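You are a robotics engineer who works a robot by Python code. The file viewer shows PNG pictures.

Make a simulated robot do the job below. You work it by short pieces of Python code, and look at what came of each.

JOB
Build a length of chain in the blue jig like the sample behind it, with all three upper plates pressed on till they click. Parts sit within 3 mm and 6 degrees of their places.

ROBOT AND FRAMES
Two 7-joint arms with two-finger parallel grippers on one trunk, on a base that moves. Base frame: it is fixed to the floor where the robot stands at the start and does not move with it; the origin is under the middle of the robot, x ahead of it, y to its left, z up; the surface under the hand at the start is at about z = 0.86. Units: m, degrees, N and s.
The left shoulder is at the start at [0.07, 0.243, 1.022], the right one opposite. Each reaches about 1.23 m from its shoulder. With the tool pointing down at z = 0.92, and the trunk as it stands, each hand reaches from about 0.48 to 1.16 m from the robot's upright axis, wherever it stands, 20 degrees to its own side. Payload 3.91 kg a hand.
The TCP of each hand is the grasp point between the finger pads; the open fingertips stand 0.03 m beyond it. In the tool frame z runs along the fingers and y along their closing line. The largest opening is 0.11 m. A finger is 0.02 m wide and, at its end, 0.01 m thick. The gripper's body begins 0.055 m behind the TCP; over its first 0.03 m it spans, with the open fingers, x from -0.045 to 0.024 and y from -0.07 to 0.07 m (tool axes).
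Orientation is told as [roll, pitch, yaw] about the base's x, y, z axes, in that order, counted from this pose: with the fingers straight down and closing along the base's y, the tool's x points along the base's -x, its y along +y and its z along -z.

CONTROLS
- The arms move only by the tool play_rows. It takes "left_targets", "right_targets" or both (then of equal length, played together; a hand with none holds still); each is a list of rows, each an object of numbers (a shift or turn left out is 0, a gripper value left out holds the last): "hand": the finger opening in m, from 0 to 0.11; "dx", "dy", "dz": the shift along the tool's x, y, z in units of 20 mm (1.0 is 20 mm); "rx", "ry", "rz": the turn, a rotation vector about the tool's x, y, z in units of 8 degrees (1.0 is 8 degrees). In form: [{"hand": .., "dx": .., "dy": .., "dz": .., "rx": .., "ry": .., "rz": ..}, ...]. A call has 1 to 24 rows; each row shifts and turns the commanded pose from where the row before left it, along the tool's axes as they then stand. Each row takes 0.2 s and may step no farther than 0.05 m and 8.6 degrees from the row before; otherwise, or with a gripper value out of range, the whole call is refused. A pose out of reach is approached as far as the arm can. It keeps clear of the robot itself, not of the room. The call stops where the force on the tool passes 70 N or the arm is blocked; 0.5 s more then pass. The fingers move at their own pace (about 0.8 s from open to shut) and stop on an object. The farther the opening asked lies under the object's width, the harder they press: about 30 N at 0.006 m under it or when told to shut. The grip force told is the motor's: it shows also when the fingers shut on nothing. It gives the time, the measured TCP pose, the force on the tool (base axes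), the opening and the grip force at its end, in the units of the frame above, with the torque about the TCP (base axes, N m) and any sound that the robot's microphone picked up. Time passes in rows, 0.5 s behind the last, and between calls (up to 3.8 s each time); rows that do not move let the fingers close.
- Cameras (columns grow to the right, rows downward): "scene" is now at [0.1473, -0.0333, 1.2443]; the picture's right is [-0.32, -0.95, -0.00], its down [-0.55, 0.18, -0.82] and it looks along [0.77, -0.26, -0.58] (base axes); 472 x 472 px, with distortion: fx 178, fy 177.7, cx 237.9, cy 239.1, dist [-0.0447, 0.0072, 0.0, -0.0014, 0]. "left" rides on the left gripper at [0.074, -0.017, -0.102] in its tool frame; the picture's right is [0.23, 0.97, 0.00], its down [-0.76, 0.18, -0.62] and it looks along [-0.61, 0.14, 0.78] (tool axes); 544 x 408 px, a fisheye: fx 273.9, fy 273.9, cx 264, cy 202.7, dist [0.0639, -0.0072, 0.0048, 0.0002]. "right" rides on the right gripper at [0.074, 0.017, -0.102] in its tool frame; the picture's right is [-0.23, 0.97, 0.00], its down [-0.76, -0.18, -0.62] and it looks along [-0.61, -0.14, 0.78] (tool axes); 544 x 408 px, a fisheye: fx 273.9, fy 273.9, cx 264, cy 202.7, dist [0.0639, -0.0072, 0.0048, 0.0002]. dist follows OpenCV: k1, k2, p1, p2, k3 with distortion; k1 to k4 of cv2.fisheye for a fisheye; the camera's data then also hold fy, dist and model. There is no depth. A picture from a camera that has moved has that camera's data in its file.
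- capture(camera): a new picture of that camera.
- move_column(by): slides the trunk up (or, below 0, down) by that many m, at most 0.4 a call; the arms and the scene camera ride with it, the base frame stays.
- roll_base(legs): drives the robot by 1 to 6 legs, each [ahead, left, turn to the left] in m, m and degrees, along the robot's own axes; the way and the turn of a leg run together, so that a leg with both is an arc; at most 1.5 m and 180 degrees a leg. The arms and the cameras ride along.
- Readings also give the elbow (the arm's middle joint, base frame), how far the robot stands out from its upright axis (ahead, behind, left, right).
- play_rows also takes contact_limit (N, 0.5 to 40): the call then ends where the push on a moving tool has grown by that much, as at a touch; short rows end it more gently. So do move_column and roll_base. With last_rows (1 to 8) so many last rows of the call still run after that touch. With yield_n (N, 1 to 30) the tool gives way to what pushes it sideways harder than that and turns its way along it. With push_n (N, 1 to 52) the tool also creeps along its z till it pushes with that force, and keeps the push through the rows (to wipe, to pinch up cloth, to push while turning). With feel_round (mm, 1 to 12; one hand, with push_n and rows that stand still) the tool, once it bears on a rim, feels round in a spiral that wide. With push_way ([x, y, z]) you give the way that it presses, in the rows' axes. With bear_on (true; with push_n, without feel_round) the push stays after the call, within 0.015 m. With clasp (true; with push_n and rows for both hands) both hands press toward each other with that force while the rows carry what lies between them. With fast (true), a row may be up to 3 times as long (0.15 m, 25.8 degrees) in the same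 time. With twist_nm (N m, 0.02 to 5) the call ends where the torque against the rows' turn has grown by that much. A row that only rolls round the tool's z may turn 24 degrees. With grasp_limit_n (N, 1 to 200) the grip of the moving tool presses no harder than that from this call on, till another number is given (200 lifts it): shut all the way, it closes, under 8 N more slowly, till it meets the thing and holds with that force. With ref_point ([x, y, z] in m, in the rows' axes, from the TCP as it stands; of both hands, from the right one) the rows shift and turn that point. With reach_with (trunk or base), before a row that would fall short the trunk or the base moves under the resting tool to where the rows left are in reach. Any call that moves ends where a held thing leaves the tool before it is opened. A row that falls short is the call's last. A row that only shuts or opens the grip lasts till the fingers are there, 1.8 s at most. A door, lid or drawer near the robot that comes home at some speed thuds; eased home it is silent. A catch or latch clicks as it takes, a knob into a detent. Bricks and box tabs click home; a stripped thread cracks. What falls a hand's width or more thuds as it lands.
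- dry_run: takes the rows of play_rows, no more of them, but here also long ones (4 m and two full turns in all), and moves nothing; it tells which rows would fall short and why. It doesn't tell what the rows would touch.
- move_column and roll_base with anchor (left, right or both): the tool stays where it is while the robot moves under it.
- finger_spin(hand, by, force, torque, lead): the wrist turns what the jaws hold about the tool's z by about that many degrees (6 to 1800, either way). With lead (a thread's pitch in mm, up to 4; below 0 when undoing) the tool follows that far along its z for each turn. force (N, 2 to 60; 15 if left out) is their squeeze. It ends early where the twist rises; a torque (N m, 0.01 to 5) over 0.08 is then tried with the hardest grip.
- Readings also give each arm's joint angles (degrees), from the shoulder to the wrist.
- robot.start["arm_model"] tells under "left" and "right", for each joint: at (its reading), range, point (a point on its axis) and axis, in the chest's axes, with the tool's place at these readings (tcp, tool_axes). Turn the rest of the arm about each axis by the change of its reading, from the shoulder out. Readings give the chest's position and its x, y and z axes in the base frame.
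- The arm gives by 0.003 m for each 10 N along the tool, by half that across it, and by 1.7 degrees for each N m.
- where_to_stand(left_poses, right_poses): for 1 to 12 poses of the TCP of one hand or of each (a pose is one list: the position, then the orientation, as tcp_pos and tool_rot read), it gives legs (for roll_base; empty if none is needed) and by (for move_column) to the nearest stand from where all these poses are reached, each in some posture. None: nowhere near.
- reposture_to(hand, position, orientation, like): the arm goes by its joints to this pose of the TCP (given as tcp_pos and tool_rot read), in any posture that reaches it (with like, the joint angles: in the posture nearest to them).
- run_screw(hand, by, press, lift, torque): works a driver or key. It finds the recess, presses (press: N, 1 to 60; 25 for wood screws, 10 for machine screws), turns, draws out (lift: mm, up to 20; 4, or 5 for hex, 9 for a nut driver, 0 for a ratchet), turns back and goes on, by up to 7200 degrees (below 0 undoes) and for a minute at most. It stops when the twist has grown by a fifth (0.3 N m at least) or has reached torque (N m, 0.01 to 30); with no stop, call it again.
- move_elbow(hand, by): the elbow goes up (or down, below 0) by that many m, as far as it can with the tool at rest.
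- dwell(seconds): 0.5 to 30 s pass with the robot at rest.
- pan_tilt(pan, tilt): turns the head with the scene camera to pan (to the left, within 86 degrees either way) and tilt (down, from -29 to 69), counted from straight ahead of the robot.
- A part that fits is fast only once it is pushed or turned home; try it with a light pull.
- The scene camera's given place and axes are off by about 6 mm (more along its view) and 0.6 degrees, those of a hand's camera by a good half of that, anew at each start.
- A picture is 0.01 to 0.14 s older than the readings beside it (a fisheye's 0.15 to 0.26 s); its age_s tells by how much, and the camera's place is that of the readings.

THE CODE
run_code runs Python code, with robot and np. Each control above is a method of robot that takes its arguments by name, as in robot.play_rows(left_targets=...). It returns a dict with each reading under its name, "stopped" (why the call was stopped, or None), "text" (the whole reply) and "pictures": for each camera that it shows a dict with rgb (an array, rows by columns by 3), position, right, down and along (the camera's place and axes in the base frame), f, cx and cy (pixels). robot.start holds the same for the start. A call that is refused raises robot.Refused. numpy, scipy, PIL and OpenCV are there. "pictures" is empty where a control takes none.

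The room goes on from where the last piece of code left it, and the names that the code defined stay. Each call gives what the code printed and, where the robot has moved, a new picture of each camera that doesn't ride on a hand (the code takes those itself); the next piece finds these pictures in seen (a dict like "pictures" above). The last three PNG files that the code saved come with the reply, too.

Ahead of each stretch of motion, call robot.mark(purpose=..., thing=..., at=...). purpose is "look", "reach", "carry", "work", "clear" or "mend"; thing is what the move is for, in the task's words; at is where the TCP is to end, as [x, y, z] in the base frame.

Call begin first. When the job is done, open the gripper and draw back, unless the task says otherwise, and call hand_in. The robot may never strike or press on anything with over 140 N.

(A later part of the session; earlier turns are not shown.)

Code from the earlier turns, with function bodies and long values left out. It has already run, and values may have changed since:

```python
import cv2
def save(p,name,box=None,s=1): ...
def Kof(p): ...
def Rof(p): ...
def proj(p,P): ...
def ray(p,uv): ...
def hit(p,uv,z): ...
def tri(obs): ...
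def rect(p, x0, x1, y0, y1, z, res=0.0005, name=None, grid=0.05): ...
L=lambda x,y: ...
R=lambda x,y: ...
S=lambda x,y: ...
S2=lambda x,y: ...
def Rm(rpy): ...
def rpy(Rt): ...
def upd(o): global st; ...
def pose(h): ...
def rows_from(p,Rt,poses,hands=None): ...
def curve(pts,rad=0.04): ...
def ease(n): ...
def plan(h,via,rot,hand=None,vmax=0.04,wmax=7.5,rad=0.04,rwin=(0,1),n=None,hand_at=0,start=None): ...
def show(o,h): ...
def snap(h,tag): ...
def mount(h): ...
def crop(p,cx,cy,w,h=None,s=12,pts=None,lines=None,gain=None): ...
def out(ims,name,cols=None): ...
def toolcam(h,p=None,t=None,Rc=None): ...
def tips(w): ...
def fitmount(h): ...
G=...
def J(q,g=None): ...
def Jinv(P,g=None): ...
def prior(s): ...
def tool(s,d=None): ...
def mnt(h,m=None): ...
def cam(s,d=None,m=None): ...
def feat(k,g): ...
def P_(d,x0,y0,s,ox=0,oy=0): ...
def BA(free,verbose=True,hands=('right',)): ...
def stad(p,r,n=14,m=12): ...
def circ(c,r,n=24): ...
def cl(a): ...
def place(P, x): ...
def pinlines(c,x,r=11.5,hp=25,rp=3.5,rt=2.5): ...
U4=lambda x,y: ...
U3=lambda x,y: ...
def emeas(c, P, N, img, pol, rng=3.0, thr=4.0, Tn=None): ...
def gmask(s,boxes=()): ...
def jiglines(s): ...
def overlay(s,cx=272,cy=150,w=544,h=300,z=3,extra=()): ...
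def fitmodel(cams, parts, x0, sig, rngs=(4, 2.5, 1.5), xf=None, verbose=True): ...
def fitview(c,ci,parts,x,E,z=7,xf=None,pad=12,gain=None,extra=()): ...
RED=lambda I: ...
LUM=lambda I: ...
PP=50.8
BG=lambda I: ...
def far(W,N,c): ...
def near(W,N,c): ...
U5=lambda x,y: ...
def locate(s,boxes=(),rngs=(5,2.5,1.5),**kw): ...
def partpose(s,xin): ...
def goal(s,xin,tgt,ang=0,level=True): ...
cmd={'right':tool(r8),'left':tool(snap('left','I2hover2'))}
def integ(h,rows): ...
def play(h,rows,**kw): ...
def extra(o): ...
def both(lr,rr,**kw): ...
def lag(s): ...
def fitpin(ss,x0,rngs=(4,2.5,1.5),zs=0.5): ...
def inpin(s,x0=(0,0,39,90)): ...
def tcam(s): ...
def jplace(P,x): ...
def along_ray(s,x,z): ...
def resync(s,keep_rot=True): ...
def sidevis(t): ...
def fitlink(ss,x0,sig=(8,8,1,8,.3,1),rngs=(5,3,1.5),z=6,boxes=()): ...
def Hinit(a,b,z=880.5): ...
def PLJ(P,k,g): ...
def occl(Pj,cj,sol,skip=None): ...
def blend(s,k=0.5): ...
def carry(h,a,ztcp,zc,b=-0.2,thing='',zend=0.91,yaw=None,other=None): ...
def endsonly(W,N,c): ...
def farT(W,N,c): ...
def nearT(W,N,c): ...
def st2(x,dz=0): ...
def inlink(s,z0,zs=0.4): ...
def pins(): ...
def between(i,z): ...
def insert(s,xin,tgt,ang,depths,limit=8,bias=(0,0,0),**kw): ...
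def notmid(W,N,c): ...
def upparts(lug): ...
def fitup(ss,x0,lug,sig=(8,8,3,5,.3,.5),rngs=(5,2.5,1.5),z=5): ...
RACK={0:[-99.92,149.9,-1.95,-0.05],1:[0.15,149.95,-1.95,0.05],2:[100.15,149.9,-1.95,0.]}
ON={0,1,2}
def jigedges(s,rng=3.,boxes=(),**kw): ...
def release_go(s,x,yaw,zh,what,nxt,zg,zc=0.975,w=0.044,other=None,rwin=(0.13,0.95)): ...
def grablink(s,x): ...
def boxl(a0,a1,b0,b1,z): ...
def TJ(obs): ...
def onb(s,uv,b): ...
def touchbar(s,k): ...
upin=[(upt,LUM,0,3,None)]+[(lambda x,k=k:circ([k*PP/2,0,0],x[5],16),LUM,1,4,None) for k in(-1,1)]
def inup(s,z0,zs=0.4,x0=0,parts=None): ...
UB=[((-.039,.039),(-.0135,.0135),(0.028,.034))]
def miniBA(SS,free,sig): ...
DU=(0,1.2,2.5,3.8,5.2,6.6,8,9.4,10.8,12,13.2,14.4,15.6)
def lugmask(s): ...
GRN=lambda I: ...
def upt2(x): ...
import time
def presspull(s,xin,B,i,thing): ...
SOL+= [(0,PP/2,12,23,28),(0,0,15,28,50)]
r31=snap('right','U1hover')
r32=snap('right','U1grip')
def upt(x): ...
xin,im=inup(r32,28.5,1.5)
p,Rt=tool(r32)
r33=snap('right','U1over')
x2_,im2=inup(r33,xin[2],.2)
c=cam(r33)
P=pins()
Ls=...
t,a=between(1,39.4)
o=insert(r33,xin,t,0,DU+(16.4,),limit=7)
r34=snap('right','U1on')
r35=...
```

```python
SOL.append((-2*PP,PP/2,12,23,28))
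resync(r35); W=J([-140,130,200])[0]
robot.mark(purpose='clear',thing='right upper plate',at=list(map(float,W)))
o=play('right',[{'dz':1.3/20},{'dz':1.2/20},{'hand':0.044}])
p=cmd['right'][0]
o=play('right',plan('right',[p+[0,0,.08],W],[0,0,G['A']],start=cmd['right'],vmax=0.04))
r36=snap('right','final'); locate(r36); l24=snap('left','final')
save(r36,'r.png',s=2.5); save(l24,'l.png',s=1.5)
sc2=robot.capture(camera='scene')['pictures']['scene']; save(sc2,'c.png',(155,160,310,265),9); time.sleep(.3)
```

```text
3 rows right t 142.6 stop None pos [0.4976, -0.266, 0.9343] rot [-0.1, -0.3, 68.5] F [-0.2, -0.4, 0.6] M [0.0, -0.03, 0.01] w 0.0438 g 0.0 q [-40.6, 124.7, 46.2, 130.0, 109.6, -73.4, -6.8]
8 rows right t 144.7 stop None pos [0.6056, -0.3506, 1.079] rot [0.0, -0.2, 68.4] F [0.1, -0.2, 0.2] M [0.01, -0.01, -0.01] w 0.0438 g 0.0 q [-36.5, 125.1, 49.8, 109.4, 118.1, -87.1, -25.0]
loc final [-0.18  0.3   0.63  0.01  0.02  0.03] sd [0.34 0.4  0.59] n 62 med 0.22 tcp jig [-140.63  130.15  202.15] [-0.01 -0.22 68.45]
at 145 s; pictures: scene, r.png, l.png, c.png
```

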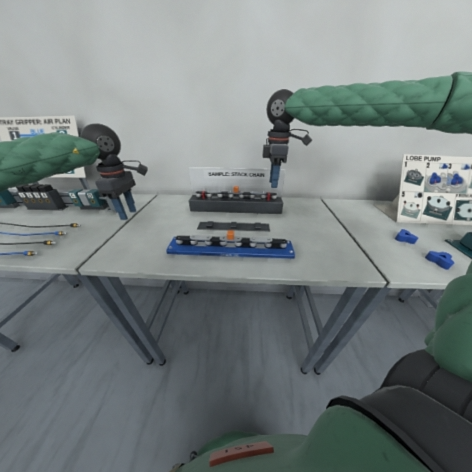

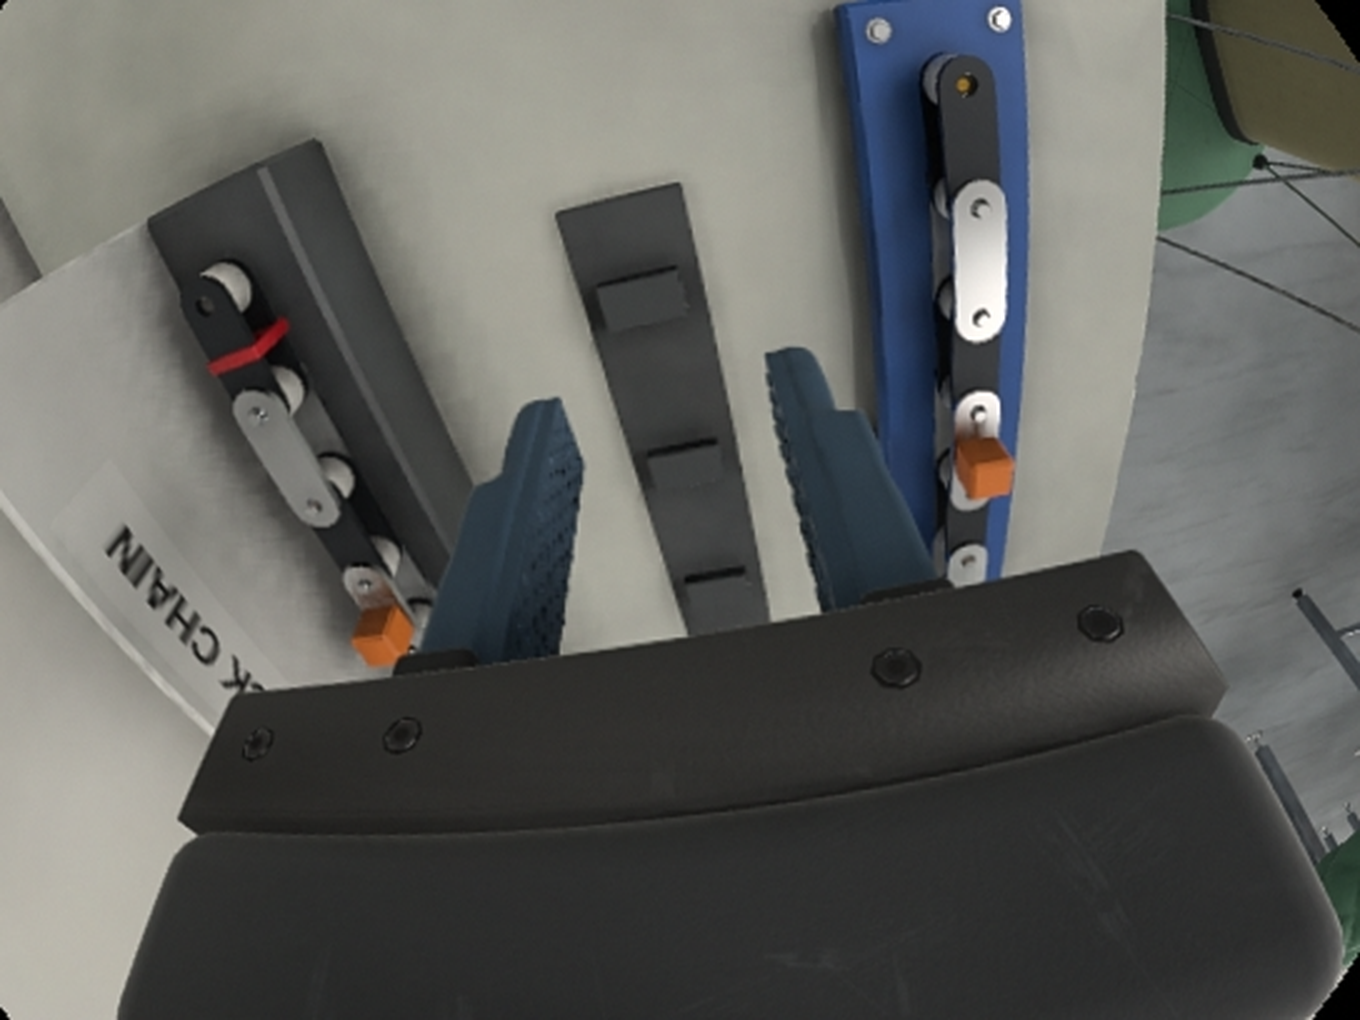

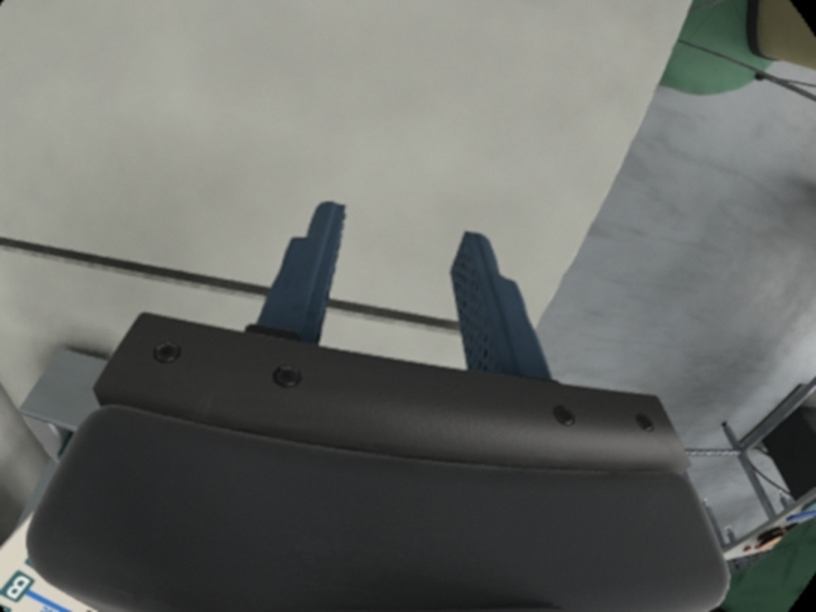

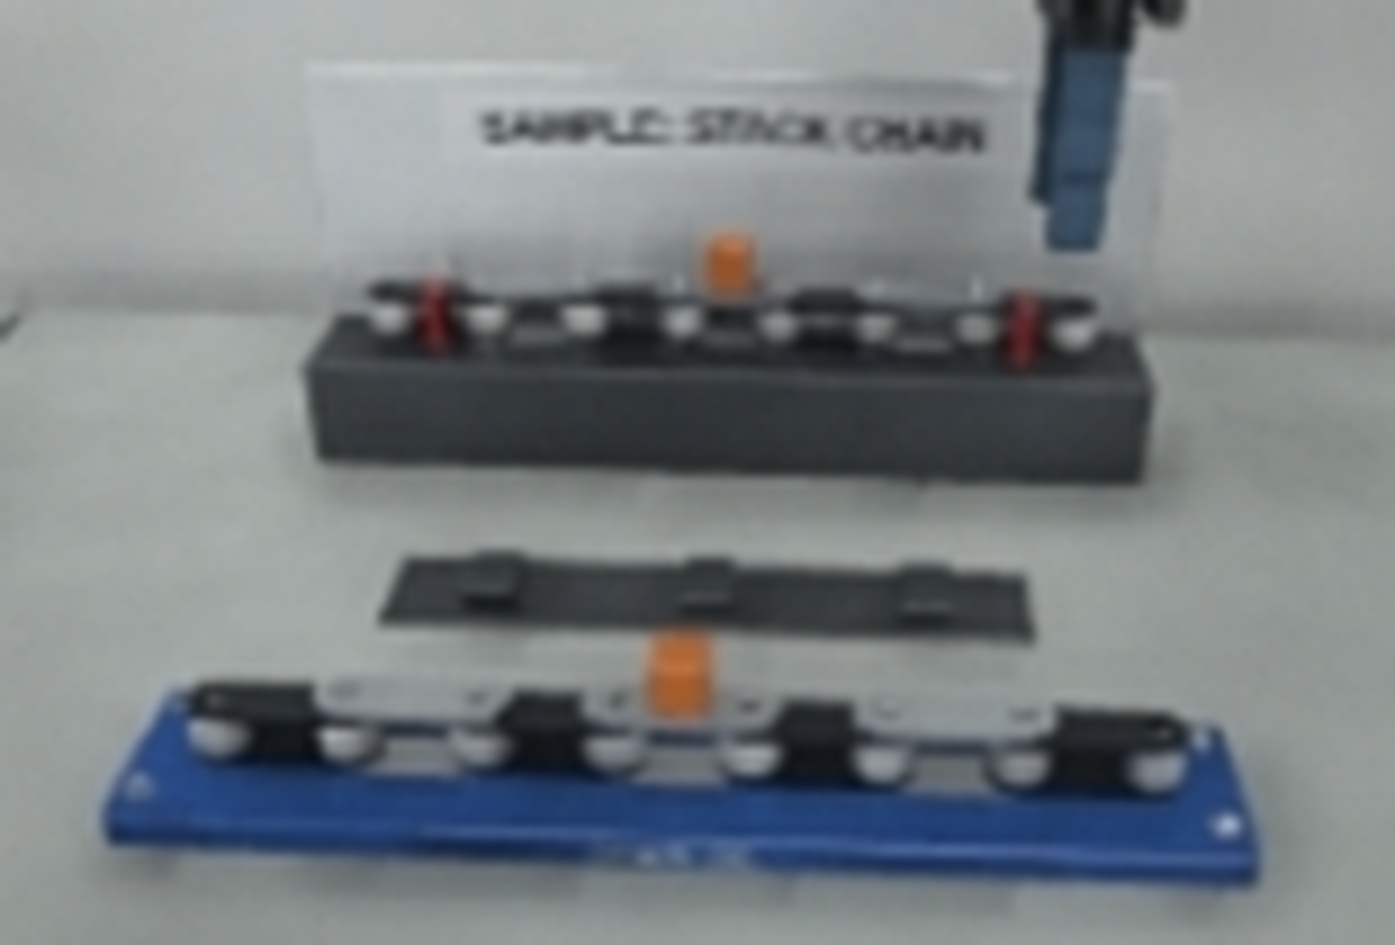

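```python
c=cam(r36); c['mask']=gmask(r36)|cv2.dilate(lugmask(r36).astype(np.uint8),np.ones((7,7),np.uint8))
pa=[(lambda x:stad(PP,x[4]),RED,-1,14,None)]
for k in(-1,0,1): fitmodel([c],pa,[2*k*PP,0,28,0,12.2],[3,3,1.5 if k<1 else .5,3,.2],rngs=(2.5,1.5),xf=jplace)
Ls=[cl(stad(PP,12)[0])+[k*PP,0,28 if k%2==0 else 23.5] for k in range(-3,4)]
out([crop(r36,385,120,90,230,s=5,lines=[proj(c,J(a)) for a in Ls])],'d.png'); time.sleep(.3)
```

```text
fit [-101.28   -1.34   27.45    0.09   12.23] sd [0.46 0.47 1.09 0.24 0.1 ] n 57 med 0.12
fit [ 0.6  -0.76 27.66 -0.76 12.12] sd [0.91 0.51 1.16 0.4  0.13] n 35 med 0.1
fit [102.05  -0.71  28.02  -0.31  12.2 ] sd [0.71 1.29 0.49 2.76 0.2 ] n 12 med 0.05
at 145 s; pictures: d.png
```

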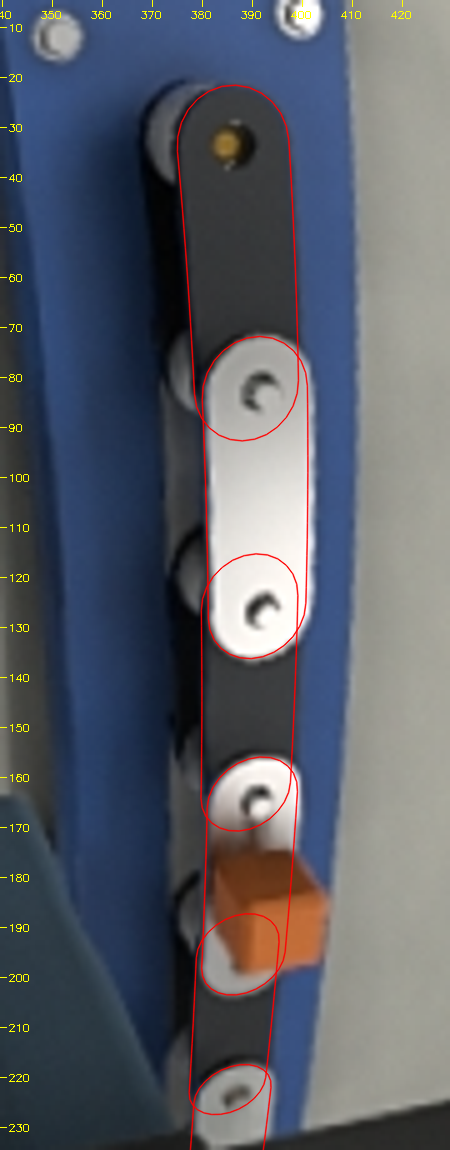

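Request:
hand_in()

```text
Handed in.
```

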